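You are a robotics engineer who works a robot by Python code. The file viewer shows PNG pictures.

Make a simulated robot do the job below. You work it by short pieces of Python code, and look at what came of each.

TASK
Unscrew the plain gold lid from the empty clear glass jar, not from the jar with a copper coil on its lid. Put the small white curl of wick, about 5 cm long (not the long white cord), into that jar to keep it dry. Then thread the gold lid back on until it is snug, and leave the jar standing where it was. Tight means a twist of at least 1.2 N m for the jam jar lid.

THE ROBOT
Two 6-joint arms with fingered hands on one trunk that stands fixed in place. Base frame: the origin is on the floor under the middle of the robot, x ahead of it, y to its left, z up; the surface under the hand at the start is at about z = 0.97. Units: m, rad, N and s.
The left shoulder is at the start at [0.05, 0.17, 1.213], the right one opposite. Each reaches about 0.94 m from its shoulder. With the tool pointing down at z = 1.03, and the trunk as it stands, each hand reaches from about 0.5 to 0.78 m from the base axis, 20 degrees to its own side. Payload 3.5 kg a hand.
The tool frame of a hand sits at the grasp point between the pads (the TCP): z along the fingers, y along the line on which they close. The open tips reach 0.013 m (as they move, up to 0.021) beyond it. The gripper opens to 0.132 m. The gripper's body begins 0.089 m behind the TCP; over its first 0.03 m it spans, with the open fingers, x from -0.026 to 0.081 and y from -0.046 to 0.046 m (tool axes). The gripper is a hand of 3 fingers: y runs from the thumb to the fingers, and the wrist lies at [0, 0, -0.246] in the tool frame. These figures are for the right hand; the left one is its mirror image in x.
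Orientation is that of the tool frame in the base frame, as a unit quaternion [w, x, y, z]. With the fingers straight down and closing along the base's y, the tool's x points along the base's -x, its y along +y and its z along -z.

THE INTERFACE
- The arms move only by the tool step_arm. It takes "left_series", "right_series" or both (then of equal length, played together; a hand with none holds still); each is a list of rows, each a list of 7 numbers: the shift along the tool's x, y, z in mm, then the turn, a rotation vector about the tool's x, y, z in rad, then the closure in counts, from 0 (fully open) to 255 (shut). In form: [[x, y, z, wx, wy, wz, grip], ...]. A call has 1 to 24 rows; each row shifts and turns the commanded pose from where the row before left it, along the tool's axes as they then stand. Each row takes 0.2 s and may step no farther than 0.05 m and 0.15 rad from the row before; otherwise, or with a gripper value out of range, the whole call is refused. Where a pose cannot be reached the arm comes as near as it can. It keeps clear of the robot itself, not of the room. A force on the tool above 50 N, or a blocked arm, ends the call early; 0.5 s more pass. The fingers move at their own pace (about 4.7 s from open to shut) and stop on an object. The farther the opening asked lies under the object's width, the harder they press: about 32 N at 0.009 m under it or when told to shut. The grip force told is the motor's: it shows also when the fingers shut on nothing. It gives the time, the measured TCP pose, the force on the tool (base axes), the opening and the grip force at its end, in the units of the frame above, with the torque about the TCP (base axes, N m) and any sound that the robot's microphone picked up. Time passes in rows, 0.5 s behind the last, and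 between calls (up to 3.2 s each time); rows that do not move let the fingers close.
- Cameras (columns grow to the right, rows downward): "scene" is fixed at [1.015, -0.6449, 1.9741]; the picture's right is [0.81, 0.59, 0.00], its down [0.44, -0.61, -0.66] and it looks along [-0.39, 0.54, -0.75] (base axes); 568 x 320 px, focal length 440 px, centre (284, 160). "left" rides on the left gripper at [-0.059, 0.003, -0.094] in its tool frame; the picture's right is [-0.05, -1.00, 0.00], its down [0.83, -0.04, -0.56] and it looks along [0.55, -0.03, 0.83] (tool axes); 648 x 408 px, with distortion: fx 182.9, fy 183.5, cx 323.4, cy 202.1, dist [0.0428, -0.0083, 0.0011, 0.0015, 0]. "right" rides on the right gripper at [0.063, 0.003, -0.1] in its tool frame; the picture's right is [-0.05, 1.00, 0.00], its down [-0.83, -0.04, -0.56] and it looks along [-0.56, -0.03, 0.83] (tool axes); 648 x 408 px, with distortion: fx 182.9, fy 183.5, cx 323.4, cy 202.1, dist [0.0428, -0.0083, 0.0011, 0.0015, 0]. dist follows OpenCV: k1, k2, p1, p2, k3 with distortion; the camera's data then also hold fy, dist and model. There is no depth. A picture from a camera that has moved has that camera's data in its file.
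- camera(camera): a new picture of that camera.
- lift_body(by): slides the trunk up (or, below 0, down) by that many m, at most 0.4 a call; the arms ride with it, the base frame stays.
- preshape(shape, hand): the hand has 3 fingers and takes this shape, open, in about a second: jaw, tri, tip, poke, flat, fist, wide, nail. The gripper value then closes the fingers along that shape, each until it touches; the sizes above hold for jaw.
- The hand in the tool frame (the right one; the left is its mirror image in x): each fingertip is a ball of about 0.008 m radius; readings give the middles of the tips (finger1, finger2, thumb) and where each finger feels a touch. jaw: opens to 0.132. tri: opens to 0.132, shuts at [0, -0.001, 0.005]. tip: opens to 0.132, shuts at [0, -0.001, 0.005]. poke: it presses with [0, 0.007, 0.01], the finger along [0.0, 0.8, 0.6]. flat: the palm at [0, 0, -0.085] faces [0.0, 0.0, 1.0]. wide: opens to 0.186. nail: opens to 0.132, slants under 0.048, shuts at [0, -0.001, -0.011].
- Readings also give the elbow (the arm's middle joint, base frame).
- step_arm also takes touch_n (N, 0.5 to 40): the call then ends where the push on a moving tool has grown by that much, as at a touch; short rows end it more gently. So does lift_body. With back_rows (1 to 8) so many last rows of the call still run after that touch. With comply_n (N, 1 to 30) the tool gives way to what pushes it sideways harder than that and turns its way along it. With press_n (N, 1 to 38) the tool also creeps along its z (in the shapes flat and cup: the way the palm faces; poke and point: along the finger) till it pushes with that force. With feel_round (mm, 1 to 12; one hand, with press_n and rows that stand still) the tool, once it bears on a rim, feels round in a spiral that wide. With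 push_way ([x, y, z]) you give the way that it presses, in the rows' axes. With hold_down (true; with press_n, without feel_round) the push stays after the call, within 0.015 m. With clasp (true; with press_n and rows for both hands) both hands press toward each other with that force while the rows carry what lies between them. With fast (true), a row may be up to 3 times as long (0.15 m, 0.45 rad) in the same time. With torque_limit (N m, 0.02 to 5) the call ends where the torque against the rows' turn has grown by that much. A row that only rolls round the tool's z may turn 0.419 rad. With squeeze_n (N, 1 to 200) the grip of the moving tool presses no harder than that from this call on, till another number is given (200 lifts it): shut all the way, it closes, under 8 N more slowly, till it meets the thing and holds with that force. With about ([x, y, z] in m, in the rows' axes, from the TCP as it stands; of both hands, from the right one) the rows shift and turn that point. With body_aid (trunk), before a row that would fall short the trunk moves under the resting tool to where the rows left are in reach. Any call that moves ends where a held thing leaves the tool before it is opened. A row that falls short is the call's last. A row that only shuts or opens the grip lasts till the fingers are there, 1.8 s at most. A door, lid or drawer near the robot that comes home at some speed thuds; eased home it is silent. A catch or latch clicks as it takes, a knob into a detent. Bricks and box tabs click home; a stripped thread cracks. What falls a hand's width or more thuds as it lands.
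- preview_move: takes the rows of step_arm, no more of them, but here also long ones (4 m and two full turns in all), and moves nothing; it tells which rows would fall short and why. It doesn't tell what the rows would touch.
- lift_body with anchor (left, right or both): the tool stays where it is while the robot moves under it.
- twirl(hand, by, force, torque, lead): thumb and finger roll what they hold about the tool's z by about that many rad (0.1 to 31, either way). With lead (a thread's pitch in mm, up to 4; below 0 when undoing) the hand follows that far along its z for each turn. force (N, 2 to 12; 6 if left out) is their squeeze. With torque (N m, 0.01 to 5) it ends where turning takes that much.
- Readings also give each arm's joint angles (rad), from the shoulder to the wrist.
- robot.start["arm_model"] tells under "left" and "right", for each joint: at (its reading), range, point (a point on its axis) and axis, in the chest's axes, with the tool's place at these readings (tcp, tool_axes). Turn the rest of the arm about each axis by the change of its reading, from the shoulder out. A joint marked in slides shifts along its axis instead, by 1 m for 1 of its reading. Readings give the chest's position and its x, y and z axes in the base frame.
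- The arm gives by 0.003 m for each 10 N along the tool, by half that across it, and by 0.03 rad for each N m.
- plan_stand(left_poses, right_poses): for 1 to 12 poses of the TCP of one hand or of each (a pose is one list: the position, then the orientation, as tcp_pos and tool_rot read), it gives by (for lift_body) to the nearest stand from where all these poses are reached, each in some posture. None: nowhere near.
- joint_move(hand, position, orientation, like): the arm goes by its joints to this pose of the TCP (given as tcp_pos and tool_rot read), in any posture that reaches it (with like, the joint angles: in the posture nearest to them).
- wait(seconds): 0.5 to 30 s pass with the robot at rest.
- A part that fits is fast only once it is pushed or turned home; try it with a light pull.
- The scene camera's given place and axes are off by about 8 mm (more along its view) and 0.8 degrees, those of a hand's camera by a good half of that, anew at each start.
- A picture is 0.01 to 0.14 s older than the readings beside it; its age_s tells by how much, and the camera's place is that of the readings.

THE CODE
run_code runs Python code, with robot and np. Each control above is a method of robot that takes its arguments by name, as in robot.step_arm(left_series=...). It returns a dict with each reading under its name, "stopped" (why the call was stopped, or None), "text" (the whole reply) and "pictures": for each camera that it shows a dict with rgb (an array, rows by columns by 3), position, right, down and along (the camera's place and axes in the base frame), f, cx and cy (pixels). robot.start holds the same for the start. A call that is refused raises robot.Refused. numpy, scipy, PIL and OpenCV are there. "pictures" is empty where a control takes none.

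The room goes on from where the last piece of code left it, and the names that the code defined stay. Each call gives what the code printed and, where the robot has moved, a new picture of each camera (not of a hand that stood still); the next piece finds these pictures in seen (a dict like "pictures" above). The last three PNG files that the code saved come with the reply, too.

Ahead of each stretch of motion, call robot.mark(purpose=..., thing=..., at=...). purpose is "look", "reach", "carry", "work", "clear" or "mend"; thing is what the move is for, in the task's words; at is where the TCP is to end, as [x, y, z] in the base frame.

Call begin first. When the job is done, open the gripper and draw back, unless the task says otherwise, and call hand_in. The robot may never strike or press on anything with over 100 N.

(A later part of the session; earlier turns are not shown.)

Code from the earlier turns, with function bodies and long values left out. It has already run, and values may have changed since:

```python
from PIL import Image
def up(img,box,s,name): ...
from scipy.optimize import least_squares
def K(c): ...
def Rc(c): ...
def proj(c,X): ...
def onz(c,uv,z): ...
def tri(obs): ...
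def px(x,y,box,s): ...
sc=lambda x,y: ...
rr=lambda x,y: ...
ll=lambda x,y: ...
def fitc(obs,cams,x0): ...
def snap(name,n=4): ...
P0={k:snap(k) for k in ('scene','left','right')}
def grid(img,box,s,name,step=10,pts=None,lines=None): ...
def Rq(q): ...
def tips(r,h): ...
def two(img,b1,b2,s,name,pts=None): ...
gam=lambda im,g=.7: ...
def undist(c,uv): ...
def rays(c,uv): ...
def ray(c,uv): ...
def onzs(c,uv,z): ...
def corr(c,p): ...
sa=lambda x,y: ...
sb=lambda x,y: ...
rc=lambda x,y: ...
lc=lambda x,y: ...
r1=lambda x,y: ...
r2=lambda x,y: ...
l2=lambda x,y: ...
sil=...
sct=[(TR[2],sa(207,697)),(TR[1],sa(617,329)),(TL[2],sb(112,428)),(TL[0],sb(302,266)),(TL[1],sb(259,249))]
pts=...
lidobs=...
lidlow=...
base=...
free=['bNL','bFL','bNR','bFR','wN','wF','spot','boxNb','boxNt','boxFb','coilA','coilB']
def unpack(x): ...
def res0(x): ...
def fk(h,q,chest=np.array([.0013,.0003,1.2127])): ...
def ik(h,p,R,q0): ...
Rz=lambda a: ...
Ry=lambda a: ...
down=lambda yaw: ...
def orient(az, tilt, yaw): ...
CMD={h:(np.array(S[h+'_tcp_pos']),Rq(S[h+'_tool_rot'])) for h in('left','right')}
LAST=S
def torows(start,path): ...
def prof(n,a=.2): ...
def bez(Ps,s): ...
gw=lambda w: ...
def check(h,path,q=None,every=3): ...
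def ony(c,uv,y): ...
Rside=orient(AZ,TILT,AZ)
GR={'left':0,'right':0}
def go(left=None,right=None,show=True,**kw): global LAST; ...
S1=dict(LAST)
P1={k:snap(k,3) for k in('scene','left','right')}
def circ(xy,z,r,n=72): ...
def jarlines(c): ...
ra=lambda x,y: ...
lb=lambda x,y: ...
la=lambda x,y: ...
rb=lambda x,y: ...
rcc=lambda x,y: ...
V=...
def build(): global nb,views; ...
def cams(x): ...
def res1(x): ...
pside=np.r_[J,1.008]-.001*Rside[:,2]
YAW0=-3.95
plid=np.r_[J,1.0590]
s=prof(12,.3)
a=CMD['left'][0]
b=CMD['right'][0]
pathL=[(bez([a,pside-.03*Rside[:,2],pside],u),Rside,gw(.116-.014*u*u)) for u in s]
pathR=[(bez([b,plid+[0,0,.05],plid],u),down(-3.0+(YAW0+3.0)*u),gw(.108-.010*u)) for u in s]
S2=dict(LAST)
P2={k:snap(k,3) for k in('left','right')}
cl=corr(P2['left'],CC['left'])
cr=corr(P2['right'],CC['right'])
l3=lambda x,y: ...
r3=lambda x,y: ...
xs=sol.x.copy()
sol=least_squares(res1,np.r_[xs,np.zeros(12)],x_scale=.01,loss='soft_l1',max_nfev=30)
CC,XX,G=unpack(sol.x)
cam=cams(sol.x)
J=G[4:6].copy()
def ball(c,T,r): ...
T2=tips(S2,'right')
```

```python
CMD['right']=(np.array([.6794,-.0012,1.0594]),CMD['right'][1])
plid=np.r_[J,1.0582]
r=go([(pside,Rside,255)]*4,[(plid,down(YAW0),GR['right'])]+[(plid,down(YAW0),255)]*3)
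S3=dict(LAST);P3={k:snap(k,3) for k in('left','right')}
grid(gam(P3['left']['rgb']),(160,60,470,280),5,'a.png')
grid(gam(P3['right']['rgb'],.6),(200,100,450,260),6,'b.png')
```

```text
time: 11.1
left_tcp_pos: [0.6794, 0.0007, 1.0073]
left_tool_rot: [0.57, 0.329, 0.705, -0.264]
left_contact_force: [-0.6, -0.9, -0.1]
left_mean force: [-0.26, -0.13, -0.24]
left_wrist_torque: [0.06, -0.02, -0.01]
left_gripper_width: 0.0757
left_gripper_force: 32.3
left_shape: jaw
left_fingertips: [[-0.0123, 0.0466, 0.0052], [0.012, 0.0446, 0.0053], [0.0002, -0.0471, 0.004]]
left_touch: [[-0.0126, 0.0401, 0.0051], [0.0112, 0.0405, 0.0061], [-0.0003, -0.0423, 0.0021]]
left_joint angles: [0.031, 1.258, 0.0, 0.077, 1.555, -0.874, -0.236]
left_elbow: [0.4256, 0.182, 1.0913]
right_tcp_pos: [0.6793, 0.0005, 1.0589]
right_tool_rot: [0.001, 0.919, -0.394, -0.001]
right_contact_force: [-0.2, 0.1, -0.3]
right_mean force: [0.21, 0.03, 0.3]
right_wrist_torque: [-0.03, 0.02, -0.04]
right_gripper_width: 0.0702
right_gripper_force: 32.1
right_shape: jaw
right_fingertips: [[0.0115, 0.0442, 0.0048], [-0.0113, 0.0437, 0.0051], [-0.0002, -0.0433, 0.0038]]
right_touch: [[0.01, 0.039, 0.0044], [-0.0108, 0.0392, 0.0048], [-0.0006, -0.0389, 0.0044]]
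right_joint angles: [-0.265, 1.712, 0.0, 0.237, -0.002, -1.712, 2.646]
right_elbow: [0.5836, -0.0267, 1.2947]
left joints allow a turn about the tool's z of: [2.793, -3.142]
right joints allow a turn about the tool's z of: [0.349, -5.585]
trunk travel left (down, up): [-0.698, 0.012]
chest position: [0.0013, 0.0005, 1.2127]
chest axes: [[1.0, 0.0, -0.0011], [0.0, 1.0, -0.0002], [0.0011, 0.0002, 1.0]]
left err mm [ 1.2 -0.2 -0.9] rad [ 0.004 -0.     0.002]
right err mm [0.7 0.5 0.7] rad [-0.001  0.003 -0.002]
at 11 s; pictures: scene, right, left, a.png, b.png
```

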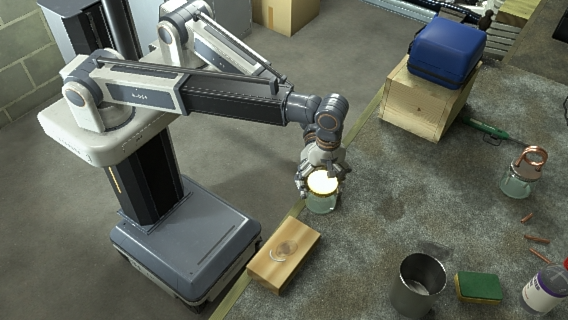

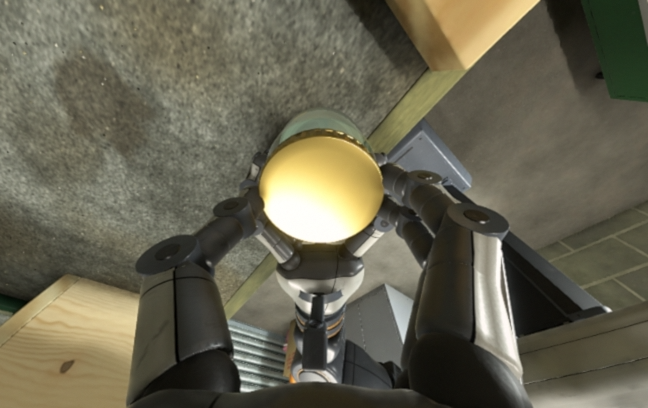

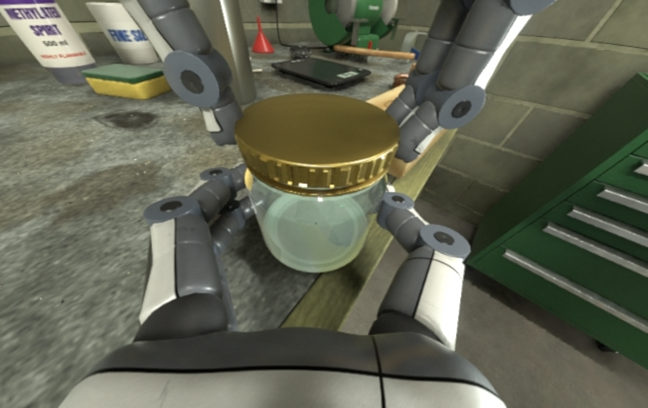

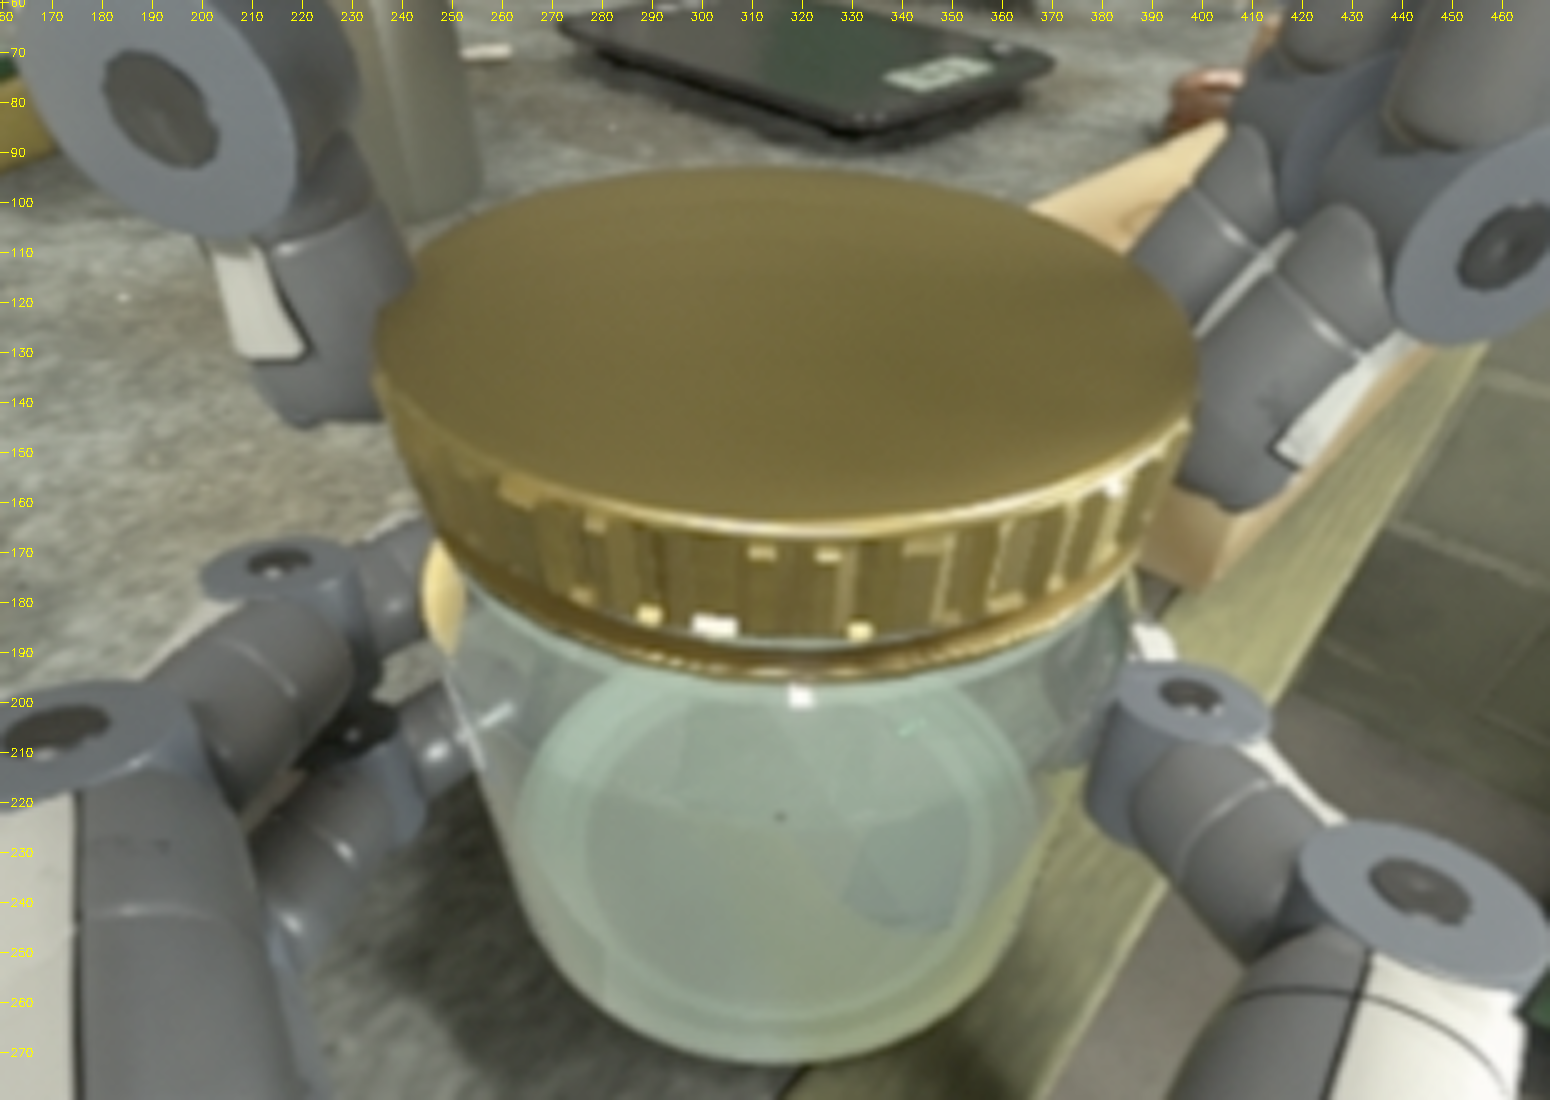

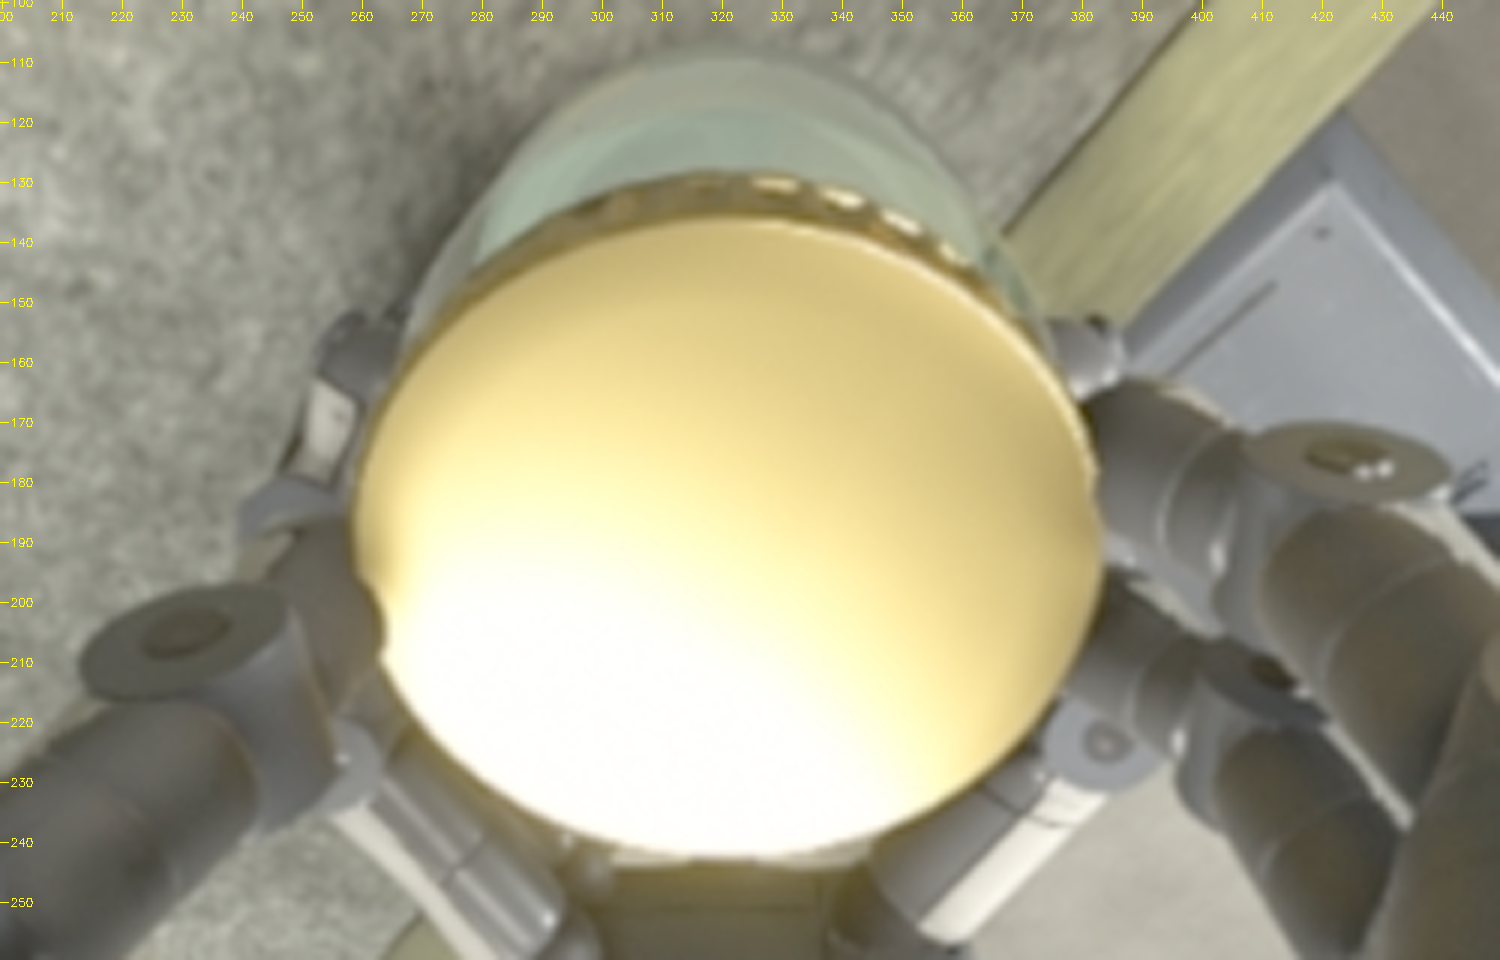

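```python
robot.mark(purpose='work',thing='unscrew the gold lid',at=[*map(float,J),1.062])
cT=np.array([.0002,.0007,0])
AX=plid+down(YAW0)@cT
def screwpose(th,z):
    R=down(YAW0+th);p=AX-R@cT;p[2]=z;return (p,R,255)
def brief(r):
    for k in r:
        if any(s in k for s in('stopped','tcp_pos','force','torque','touch','width','joint ang','sound','allow')):print(k,r[k])
ths=np.cumsum([.05,.08,.1,.12,.14,.145,.145,.145,.145])
r=go(None,[screwpose(t,plid[2]+.00055*t) for t in ths]);TH=ths[-1]
P4={k:snap(k,3) for k in('left','right')}
grid(gam(P4['left']['rgb']),(160,60,470,280),5,'a.png')
```

```text
time: 13.3
left_tcp_pos: [0.6792, 0.001, 1.0074]
left_tool_rot: [0.571, 0.329, 0.704, -0.263]
left_contact_force: [-1.7, -0.2, 0.5]
left_wrist_torque: [0.02, -0.07, 0.07]
left_gripper_width: 0.0749
left_gripper_force: 31.9
left_shape: jaw
left_fingertips: [[-0.0119, 0.0452, 0.0047], [0.012, 0.0446, 0.0053], [0.0002, -0.0471, 0.004]]
left_touch: [[-0.0121, 0.0406, 0.0052], [0.0116, 0.0402, 0.0051], [-0.0003, -0.0427, 0.0017]]
left_joint angles: [0.031, 1.258, 0.0, 0.077, 1.555, -0.873, -0.239]
left_elbow: [0.4281, 0.1806, 1.0915]
right_tcp_pos: [0.6779, 0.002, 1.0598]
right_tool_rot: [0.0, 0.991, 0.131, 0.001]
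right_contact_force: [2.4, 0.1, -0.9]
right_wrist_torque: [-0.01, -0.02, -0.07]
right_gripper_width: 0.0693
right_gripper_force: 31.8
right_shape: jaw
right_fingertips: [[0.0126, 0.0435, 0.0045], [-0.0113, 0.0437, 0.0051], [-0.0002, -0.0433, 0.0038]]
right_touch: [[0.01, 0.039, 0.005], [-0.0106, 0.0398, 0.0048], [-0.0013, -0.039, 0.0038]]
right_joint angles: [-0.267, 1.714, 0.0, 0.237, -0.002, -1.712, 1.576]
right_elbow: [0.5829, -0.0235, 1.2899]
right joints allow a turn about the tool's z of: [1.396, -4.538]
trunk travel left (down, up): [-0.698, 0.012]
chest position: [0.0014, 0.0005, 1.2127]
chest axes: [[1.0, 0.0, -0.0012], [0.0, 1.0, -0.0002], [0.0012, 0.0002, 1.0]]
left err mm [ 1.   0.1 -0.8] rad [ 0.004 -0.004  0.003]
right err mm [0. 2. 1.] rad [ 0.    -0.002  0.001]
at 13 s; pictures: scene, right, a.png
```

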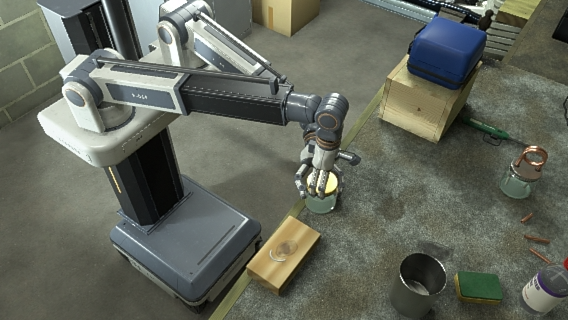

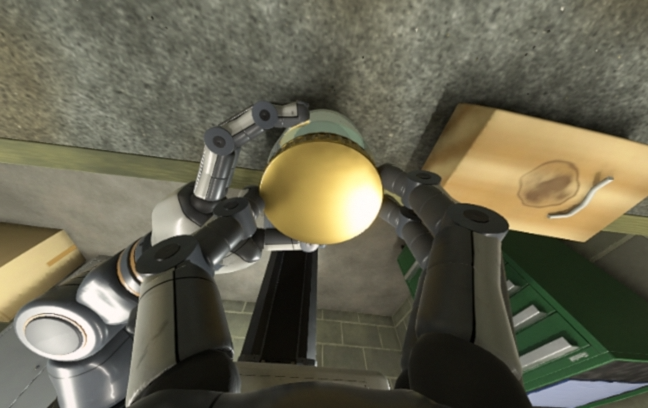

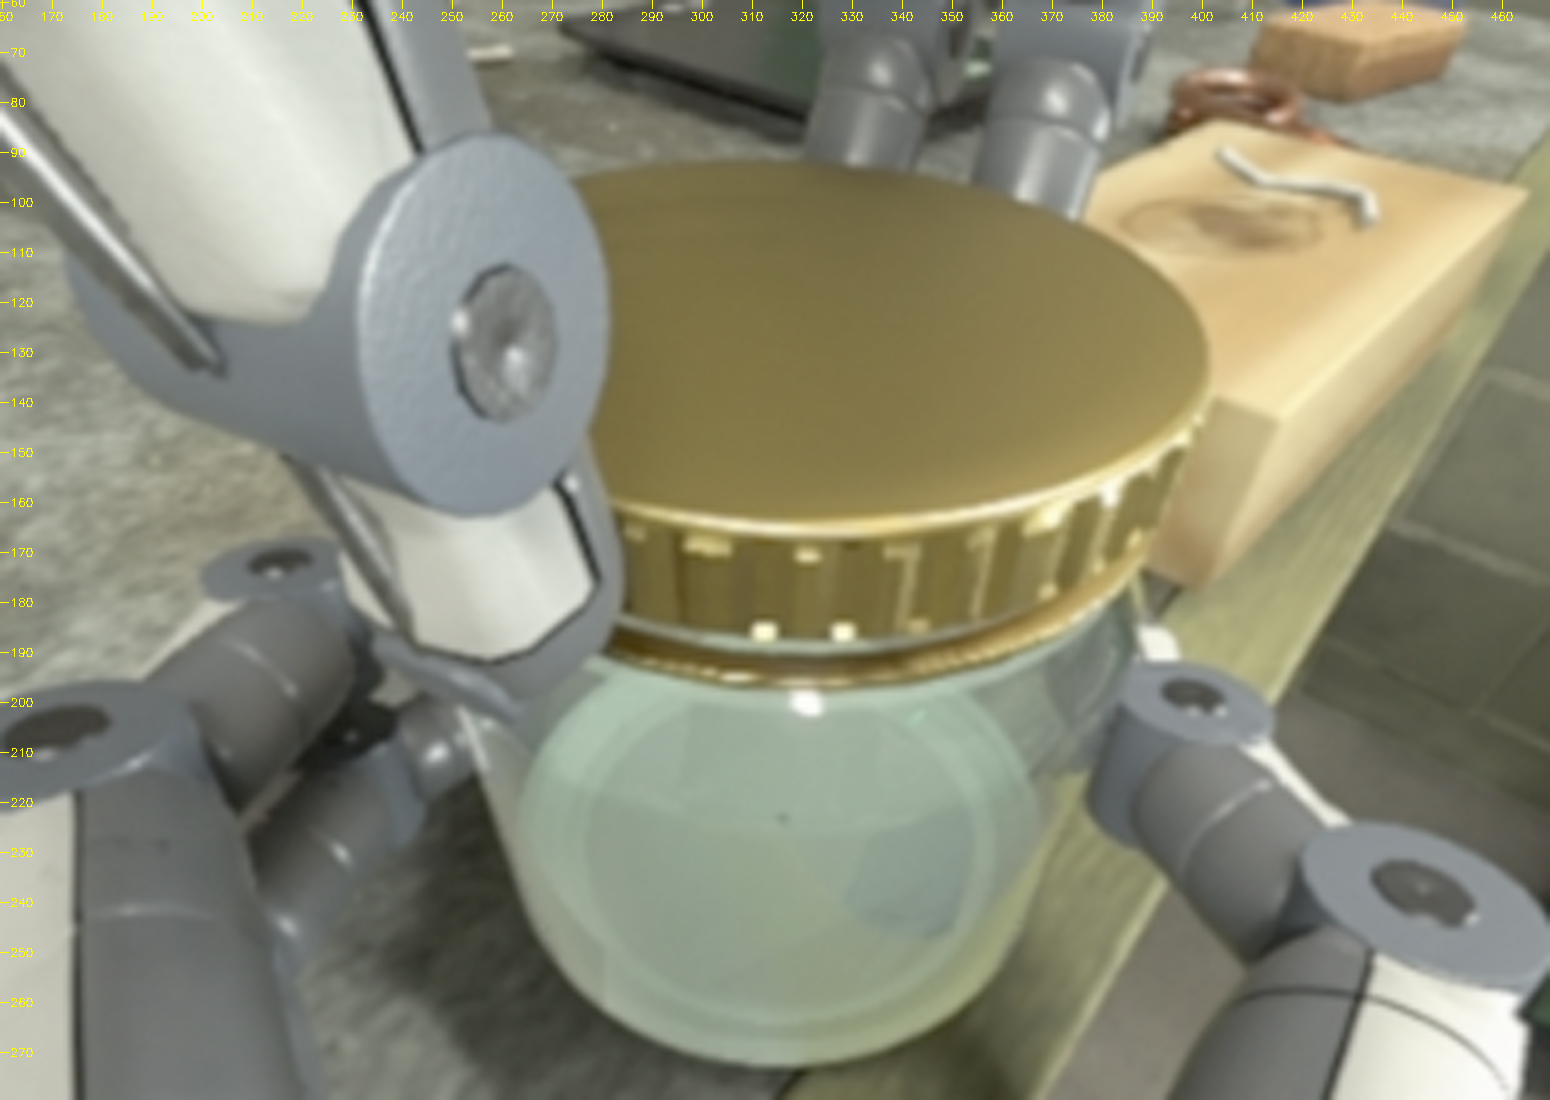

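```python
cT=np.zeros(3);AX=plid.copy()
d=[.14]+[.29]*14+[.15,.08]
ths=TH+np.cumsum(d)
try:
    r=go(None,[screwpose(t,plid[2]+.00055*t) for t in ths])
except robot.Refused as e:
    print('refused',e)
else:
    TH=ths[-1]
    P5={k:snap(k,3) for k in('left','right')}
    grid(gam(P5['left']['rgb']),(160,60,470,280),5,'a.png')
```

```text
time: 17.1
left_tcp_pos: [0.6791, 0.0024, 1.0073]
left_tool_rot: [0.57, 0.328, 0.705, -0.265]
left_contact_force: [1.3, 2.6, 0.4]
left_wrist_torque: [-0.04, -0.02, 0.04]
left_gripper_width: 0.0747
left_gripper_force: 32.3
left_shape: jaw
left_fingertips: [[-0.0115, 0.0461, 0.0056], [0.012, 0.0446, 0.0053], [0.0002, -0.0471, 0.004]]
left_touch: [[-0.0117, 0.0406, 0.0061], [0.0113, 0.0403, 0.0052], [0.0002, -0.042, 0.0028]]
left_joint angles: [0.033, 1.26, 0.0, 0.077, 1.553, -0.876, -0.234]
left_elbow: [0.4276, 0.1819, 1.0948]
right_tcp_pos: [0.6794, -0.0007, 1.0617]
right_tool_rot: [0.002, -0.7, 0.715, -0.002]
right_contact_force: [0.4, -2.2, -0.4]
right_wrist_torque: [-0.01, -0.01, -0.04]
right_gripper_width: 0.0691
right_gripper_force: 32.4
right_shape: jaw
right_fingertips: [[0.0126, 0.0435, 0.0045], [-0.0113, 0.0437, 0.0051], [-0.0002, -0.0433, 0.0038]]
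right_touch: [[0.0102, 0.0381, 0.0049], [-0.011, 0.0397, 0.0048], [-0.0007, -0.0383, 0.0033]]
right_joint angles: [-0.265, 1.717, 0.0, 0.237, 0.0, -1.712, -2.855]
right_elbow: [0.5807, -0.0255, 1.2931]
right joints allow a turn about the tool's z of: [5.76, 0.0]
trunk travel left (down, up): [-0.698, 0.012]
chest position: [0.0013, 0.0005, 1.2127]
chest axes: [[1.0, 0.0, -0.0011], [0.0, 1.0, -0.0002], [0.0011, 0.0002, 1.0]]
left err mm [ 0.9  1.5 -0.9] rad [0.001 0.001 0.002]
right err mm [ 0.8 -0.7  0.5] rad [-0.    -0.006 -0.   ]
at 17 s; pictures: scene, right, a.png
```

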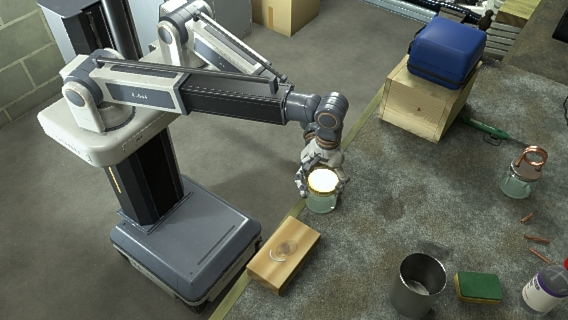

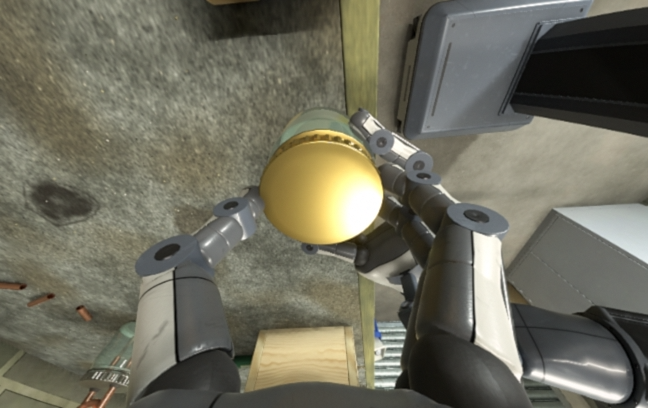

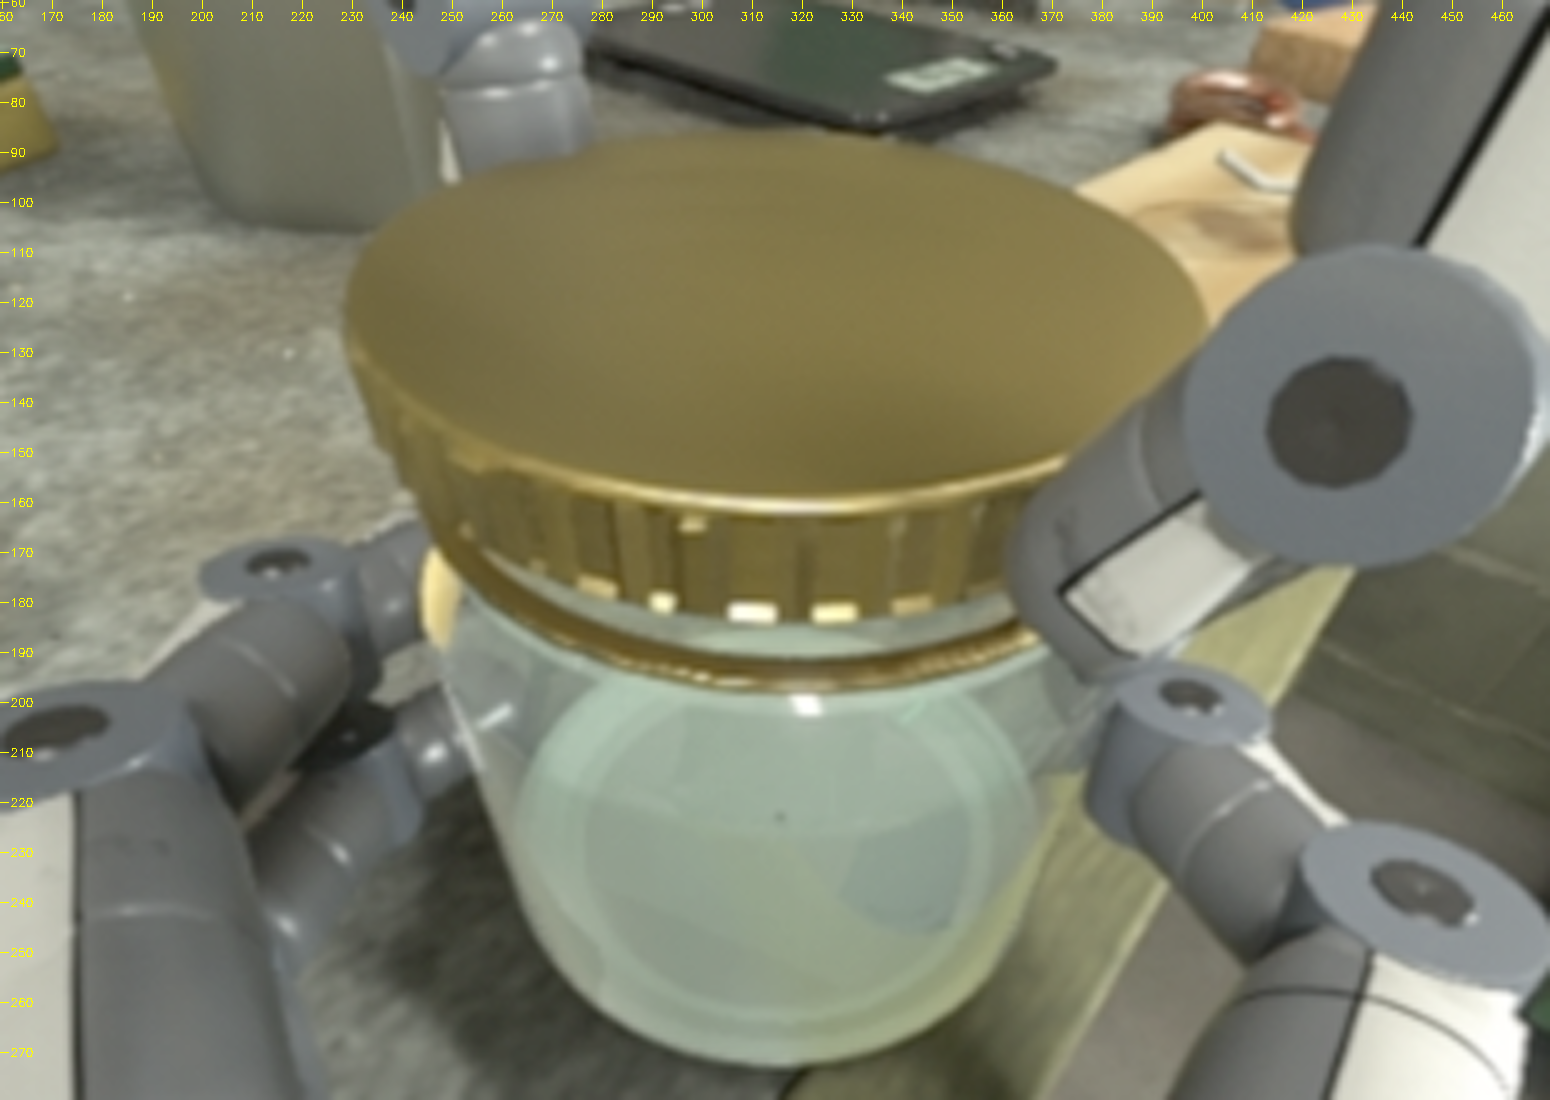

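```python
p,R=CMD['right'];pfree=p.copy()
zs=np.cumsum([.001,.001,.001,.001,.002,.003,.005,.005,.005])
r=go(None,[(p+[0,-.0004,z],R,255) for z in zs],touch_n=6)
P6={k:snap(k,3) for k in('left','right')}
grid(gam(P6['left']['rgb']),(160,10,470,280),4,'a.png')
```

```text
time: 19.2
left_tcp_pos: [0.6782, 0.0011, 1.0076]
left_tool_rot: [0.57, 0.329, 0.705, -0.264]
left_contact_force: [0.6, 0.4, 0.4]
left_wrist_torque: [0.04, -0.04, -0.02]
left_gripper_width: 0.0747
left_gripper_force: 32.4
left_shape: jaw
left_fingertips: [[-0.0115, 0.0461, 0.0056], [0.012, 0.0446, 0.0053], [0.0002, -0.0471, 0.004]]
left_touch: [[-0.0123, 0.0412, 0.0059], [0.0108, 0.04, 0.0057], [0.0001, -0.0421, 0.0018]]
left_joint angles: [0.031, 1.258, 0.0, 0.077, 1.553, -0.874, -0.236]
left_elbow: [0.4266, 0.1823, 1.0897]
right_tcp_pos: [0.6794, 0.0009, 1.087]
right_tool_rot: [0.002, -0.7, 0.715, -0.001]
right_contact_force: [0.0, 0.2, -0.2]
right_wrist_torque: [0.01, -0.03, 0.01]
right_gripper_width: 0.0688
right_gripper_force: 32.3
right_shape: jaw
right_fingertips: [[0.012, 0.0415, 0.0058], [-0.0113, 0.0437, 0.0051], [-0.0002, -0.0433, 0.0038]]
right_touch: [[0.0104, 0.0369, 0.0051], [-0.0106, 0.0401, 0.0054], [-0.0009, -0.0377, 0.0032]]
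right_joint angles: [-0.265, 1.754, 0.0, 0.241, 0.0, -1.749, -2.855]
right_elbow: [0.5831, -0.0256, 1.3178]
right joints allow a turn about the tool's z of: [5.76, 0.0]
trunk travel left (down, up): [-0.698, 0.012]
chest position: [0.0013, 0.0005, 1.2127]
chest axes: [[1.0, 0.0, -0.0011], [0.0, 1.0, -0.0002], [0.0011, 0.0002, 1.0]]
left err mm [-0.   0.2 -0.6] rad [ 0.004 -0.     0.002]
right err mm [0.8 1.3 1.8] rad [ 0.001 -0.004 -0.   ]
at 19 s; pictures: scene, right, a.png
```

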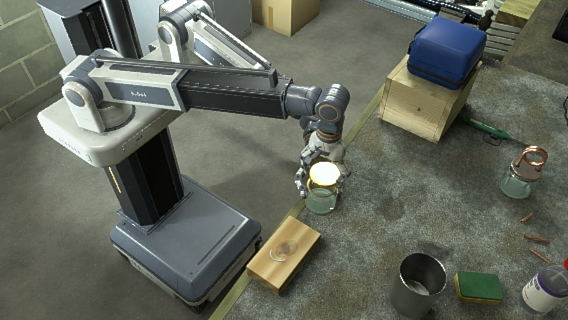

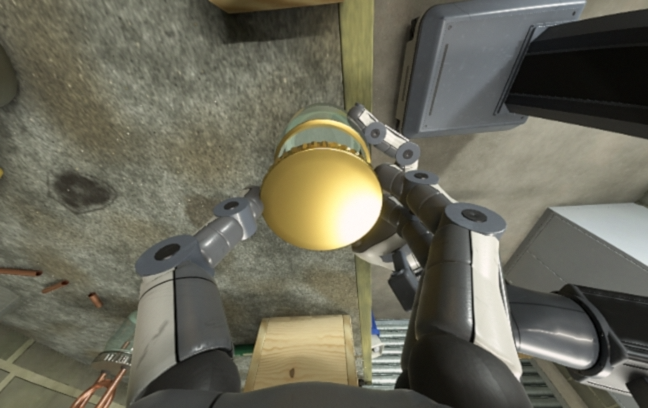

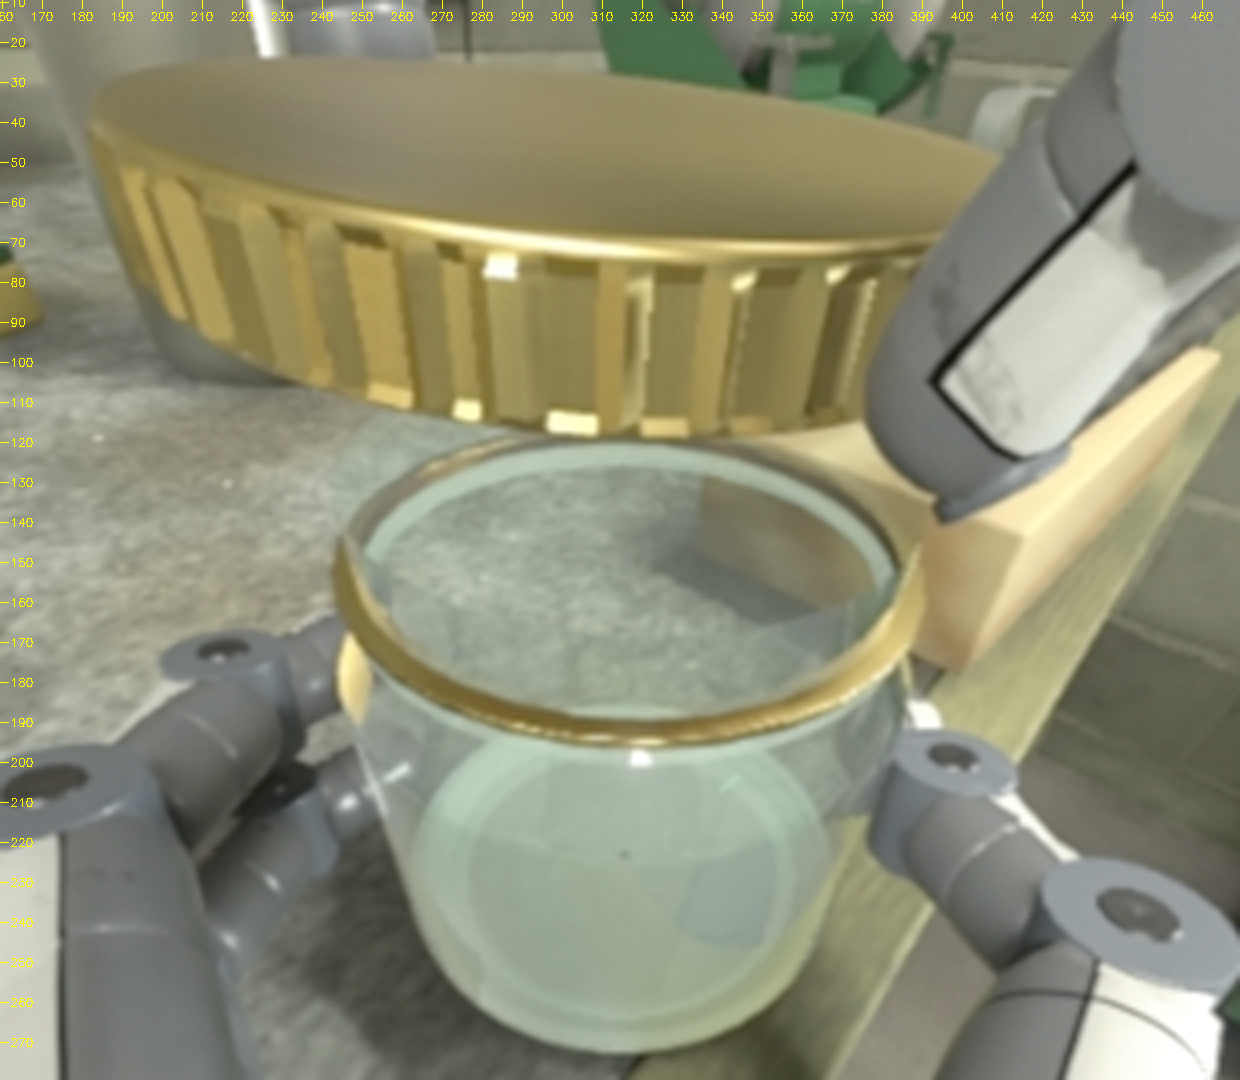

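```python
Pa=robot.camera(camera='right')['pictures']['right']
ims=[]
for Px in(P5['right'],P6['right'],Pa):
    grid(gam(Px['rgb']),(240,110,410,270),4,'/tmp/t1.bmp');ims.append(np.array(Image.open('/tmp/t1.bmp')))
Image.fromarray(np.hstack(ims)).save('a.png')
grid(gam(P6['right']['rgb']),(240,110,410,270),8,'b.png')
```

```text
at 19 s; pictures: b.png
```

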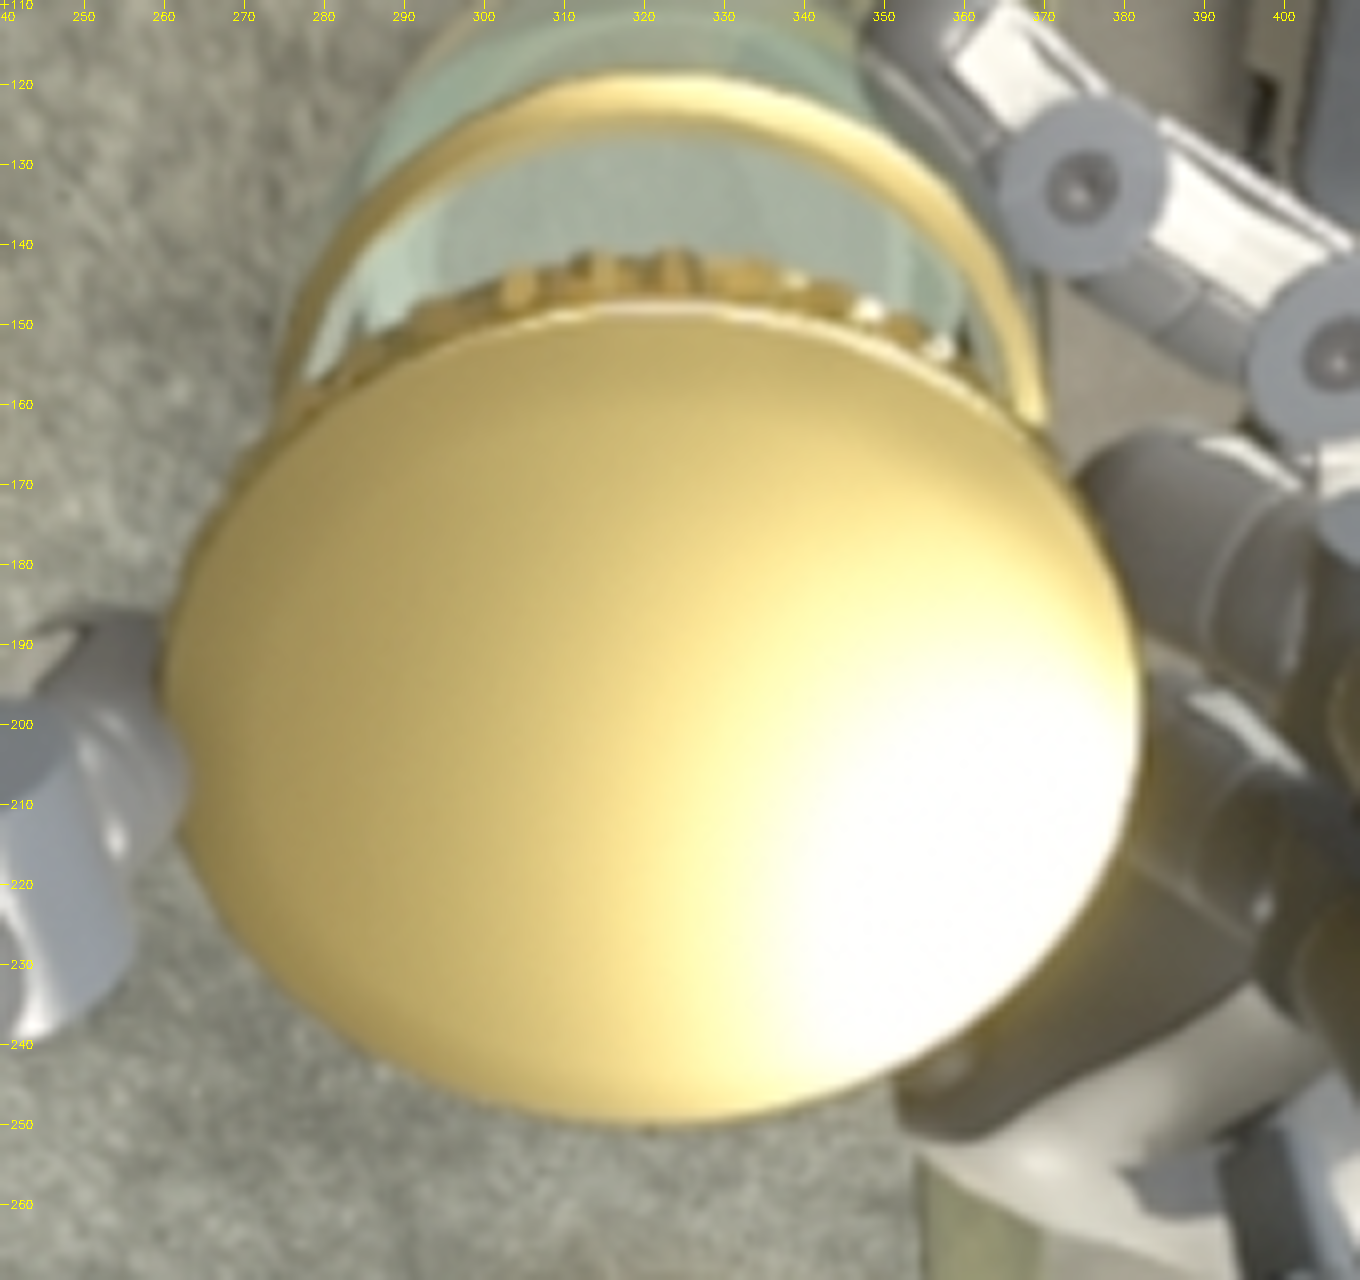

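```python
r6=lambda x,y:px(x,y,(240,110),8);l6=lambda x,y:px(x,y,(160,10),4)
# right camera in tool frame (from the fit)
Rt2=Rq(S2['right_tool_rot']);camT=dict(cam['r2']);camT['position']=Rt2.T@(cam['r2']['position']-np.array([.6791,-.0012,1.0594]));camT['right'],camT['down'],camT['along']=Rc(cam['r2'])@Rt2
print(camT['position'],Rc(camT))
def camR(p,R):
    c=dict(camT);c['position']=p+R@camT['position'];c['right'],c['down'],c['along']=Rc(camT)@R.T;return c
p6=np.array([.6790,.0002,1.0860]);R6=Rq(LAST['right_tool_rot']);c6=camR(p6,R6)
top=[(c6,[r6(*p) for p in[(163,700),(235,920),(400,1068),(650,1126),(890,1070),(1060,920),(1141,720),(1040,445),(660,300),(300,425)]]),
 (cam['l2'],[l6(*p) for p in[(88,115),(150,68),(300,55),(600,69),(850,110),(1000,157),(400,228),(600,255),(800,260)]])]
low=[(cam['l2'],[l6(*p) for p in[(175,320),(320,387),(470,420),(660,437),(800,430)]]),(c6,[r6(*p) for p in[(670,250),(520,268),(830,283)]])]
def fl(x):
    n=np.array([x[3],x[4],1]);n/=np.linalg.norm(n);o=[]
    for L,h,rad in((top,.0007,.0393),(low,x[5],.0399)):
        C0=x[:3]-h*n
        for c,uv in L:
            d=rays(c,uv);X=c['position']+d*(((C0-c['position'])@n)/(d@n))[:,None]
            o+=list((np.linalg.norm(X-C0,axis=1)-rad)*np.abs(d@n)**.5)
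    return np.array(o)
f=least_squares(fl,[*J,1.088,0,0,.012]);print(f.x,f.fun.std());print('in tool',R6.T@(f.x[:3]-p6))
```

```text
[ 0.0633  0.0052 -0.0993] [[-0.0515  0.9987 -0.0058]
 [-0.8293 -0.046  -0.557 ]
 [-0.5565 -0.0239  0.8305]]
[ 0.6779  0.0062  1.089  -0.0416 -0.0027  0.0103] 0.0002822266636438114
in tool [-0.006   0.0012 -0.003 ]
at 19 s; pictures: none, as the robot has not moved
```

View /workdir/runs/start0/a.png

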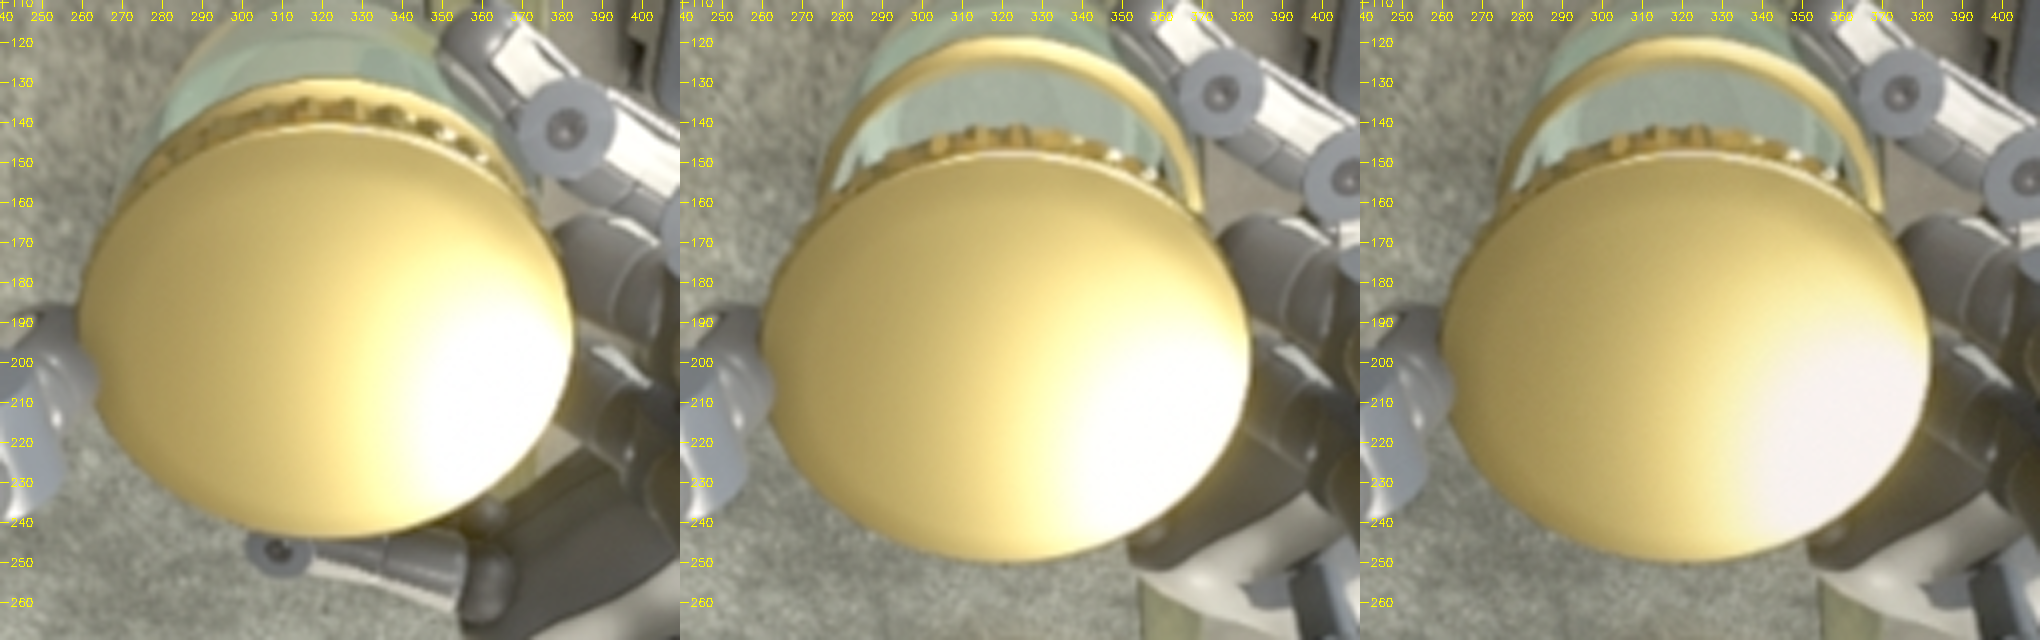

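```python
ZB=1.0147;YL=.8
Lb=np.array([.6995,-.157]);lidT=np.array([-.006,.0012,0])
CMD['right']=(np.array([.6789,-.0001,1.0858]),CMD['right'][1])
p,R=CMD['right'];y0=YAW0+TH
pb=np.r_[Lb,ZB+.013]-down(YL)@lidT
robot.mark(purpose='carry',thing='the gold lid, to the wooden block',at=[*map(float,pb)])
s=prof(13,.3);e=pb+[0,0,.005]
path=[(p,R,255)]+[(bez([p,p+[.005,-.07,.008],e+[0,0,.065],e],u),down(y0+(YL-y0)*u),255) for u in s]
check('right',path)
r=go(None,path,squeeze_n=12,show=False);brief(r)
if r['right_gripper_width']>.06 and not r['stopped']:
    r=go(None,[(e-[0,0,.001*i],down(YL),255) for i in range(1,9)],touch_n=2)
P7={k:snap(k,3) for k in('left','right','scene')}
grid(gam(P7['left']['rgb']),(330,50,490,190),8,'a.png')
grid(P7['right']['rgb'],(150,80,450,290),5,'b.png')
```

```text
right max step 24.27853779774302 0.08239436619718327
2 [ 0.6798 -0.0121  1.0871] [-0.25  1.75  0.    0.24  0.   -1.75 -2.83] wrist [ 0.68  -0.012  1.333]
5 [ 0.6856 -0.0736  1.09  ] [-0.15  1.76  0.    0.23  0.   -1.76 -2.72] wrist [ 0.686 -0.074  1.336]
8 [ 0.6928 -0.1354  1.0773] [-0.05  1.74  0.    0.23  0.   -1.74 -2.57] wrist [ 0.693 -0.135  1.323]
11 [ 0.6961 -0.1613  1.043 ] [-0.01  1.69  0.    0.23  0.   -1.69 -2.4 ] wrist [ 0.696 -0.161  1.289]
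13 [ 0.6962 -0.1621  1.0327] [-0.01  1.67  0.    0.23  0.   -1.67 -2.36] wrist [ 0.696 -0.162  1.279]
left err mm [ 0.2  0.1 -0.6] rad [ 0.004 -0.    -0.001]
right err mm [0.2 0.7 0.4] rad [ 0.002  0.001 -0.001]
stopped None
left_tcp_pos [0.6784, 0.001, 1.0076]
left_contact_force [0.7, 0.8, -0.3]
left_wrist_torque [0.0, -0.03, 0.01]
left_gripper_width 0.0747
left_gripper_force 32.2
left_touch [[-0.0125, 0.0409, 0.0062], [0.0107, 0.0397, 0.0051], [-0.0012, -0.042, 0.002]]
left_joint angles [0.031, 1.258, 0.0, 0.077, 1.553, -0.874, -0.236]
right_tcp_pos [0.6964, -0.1614, 1.0331]
right_contact_force [-0.8, -0.3, -0.2]
right_wrist_torque [-0.06, -0.03, -0.02]
right_gripper_width 0.0708
right_gripper_force 12.8
right_touch [[0.0104, 0.0372, 0.0054], [-0.0111, 0.0391, 0.0053], [-0.0007, -0.0388, 0.0031]]
right_joint angles [-0.014, 1.676, 0.0, 0.229, -0.002, -1.677, -2.356]
right joints allow a turn about the tool's z of [5.236, -0.524]
time: 24.3
left_tcp_pos: [0.6784, 0.001, 1.0076]
left_tool_rot: [0.57, 0.33, 0.705, -0.265]
left_contact_force: [-0.7, -0.1, 0.3]
left_wrist_torque: [0.03, 0.01, 0.0]
left_gripper_width: 0.0746
left_gripper_force: 32.5
left_shape: jaw
left_fingertips: [[-0.0115, 0.0461, 0.0056], [0.012, 0.0446, 0.0053], [0.0002, -0.0471, 0.004]]
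left_touch: [[-0.0117, 0.0408, 0.0065], [0.0114, 0.0397, 0.0047], [-0.0002, -0.0422, 0.0021]]
left_joint angles: [0.031, 1.26, 0.0, 0.077, 1.553, -0.874, -0.236]
left_elbow: [0.426, 0.1815, 1.0914]
right_tcp_pos: [0.696, -0.1614, 1.0277]
right_tool_rot: [0.0, -0.39, 0.921, -0.001]
right_contact_force: [0.8, 0.7, 0.4]
right_wrist_torque: [-0.02, -0.03, -0.02]
right_gripper_width: 0.0708
right_gripper_force: 11.9
right_shape: jaw
right_fingertips: [[0.012, 0.0415, 0.0058], [-0.0119, 0.0441, 0.0051], [0.0, -0.0452, 0.005]]
right_touch: [[0.0104, 0.0376, 0.0052], [-0.0115, 0.0389, 0.0055], [-0.0016, -0.0393, 0.0036]]
right_joint angles: [-0.014, 1.669, 0.0, 0.229, -0.002, -1.67, -2.358]
right_elbow: [0.5932, -0.1625, 1.2671]
right joints allow a turn about the tool's z of: [5.236, -0.524]
trunk travel left (down, up): [-0.698, 0.012]
chest position: [0.0014, 0.0003, 1.2127]
chest axes: [[1.0, 0.0, -0.0011], [0.0, 1.0, 0.0], [0.0011, 0.0, 1.0]]
stopped in row 7 (right hand): the force on the tool changed by as much as was asked; the commanded pose now lies on the row's line, as far along as the tool got
left err mm [ 0.2  0.1 -0.6] rad [ 0.004 -0.    -0.001]
right err mm [0. 0. 0.] rad [0. 0. 0.]
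at 24 s; pictures: scene, right, a.png, b.png
```

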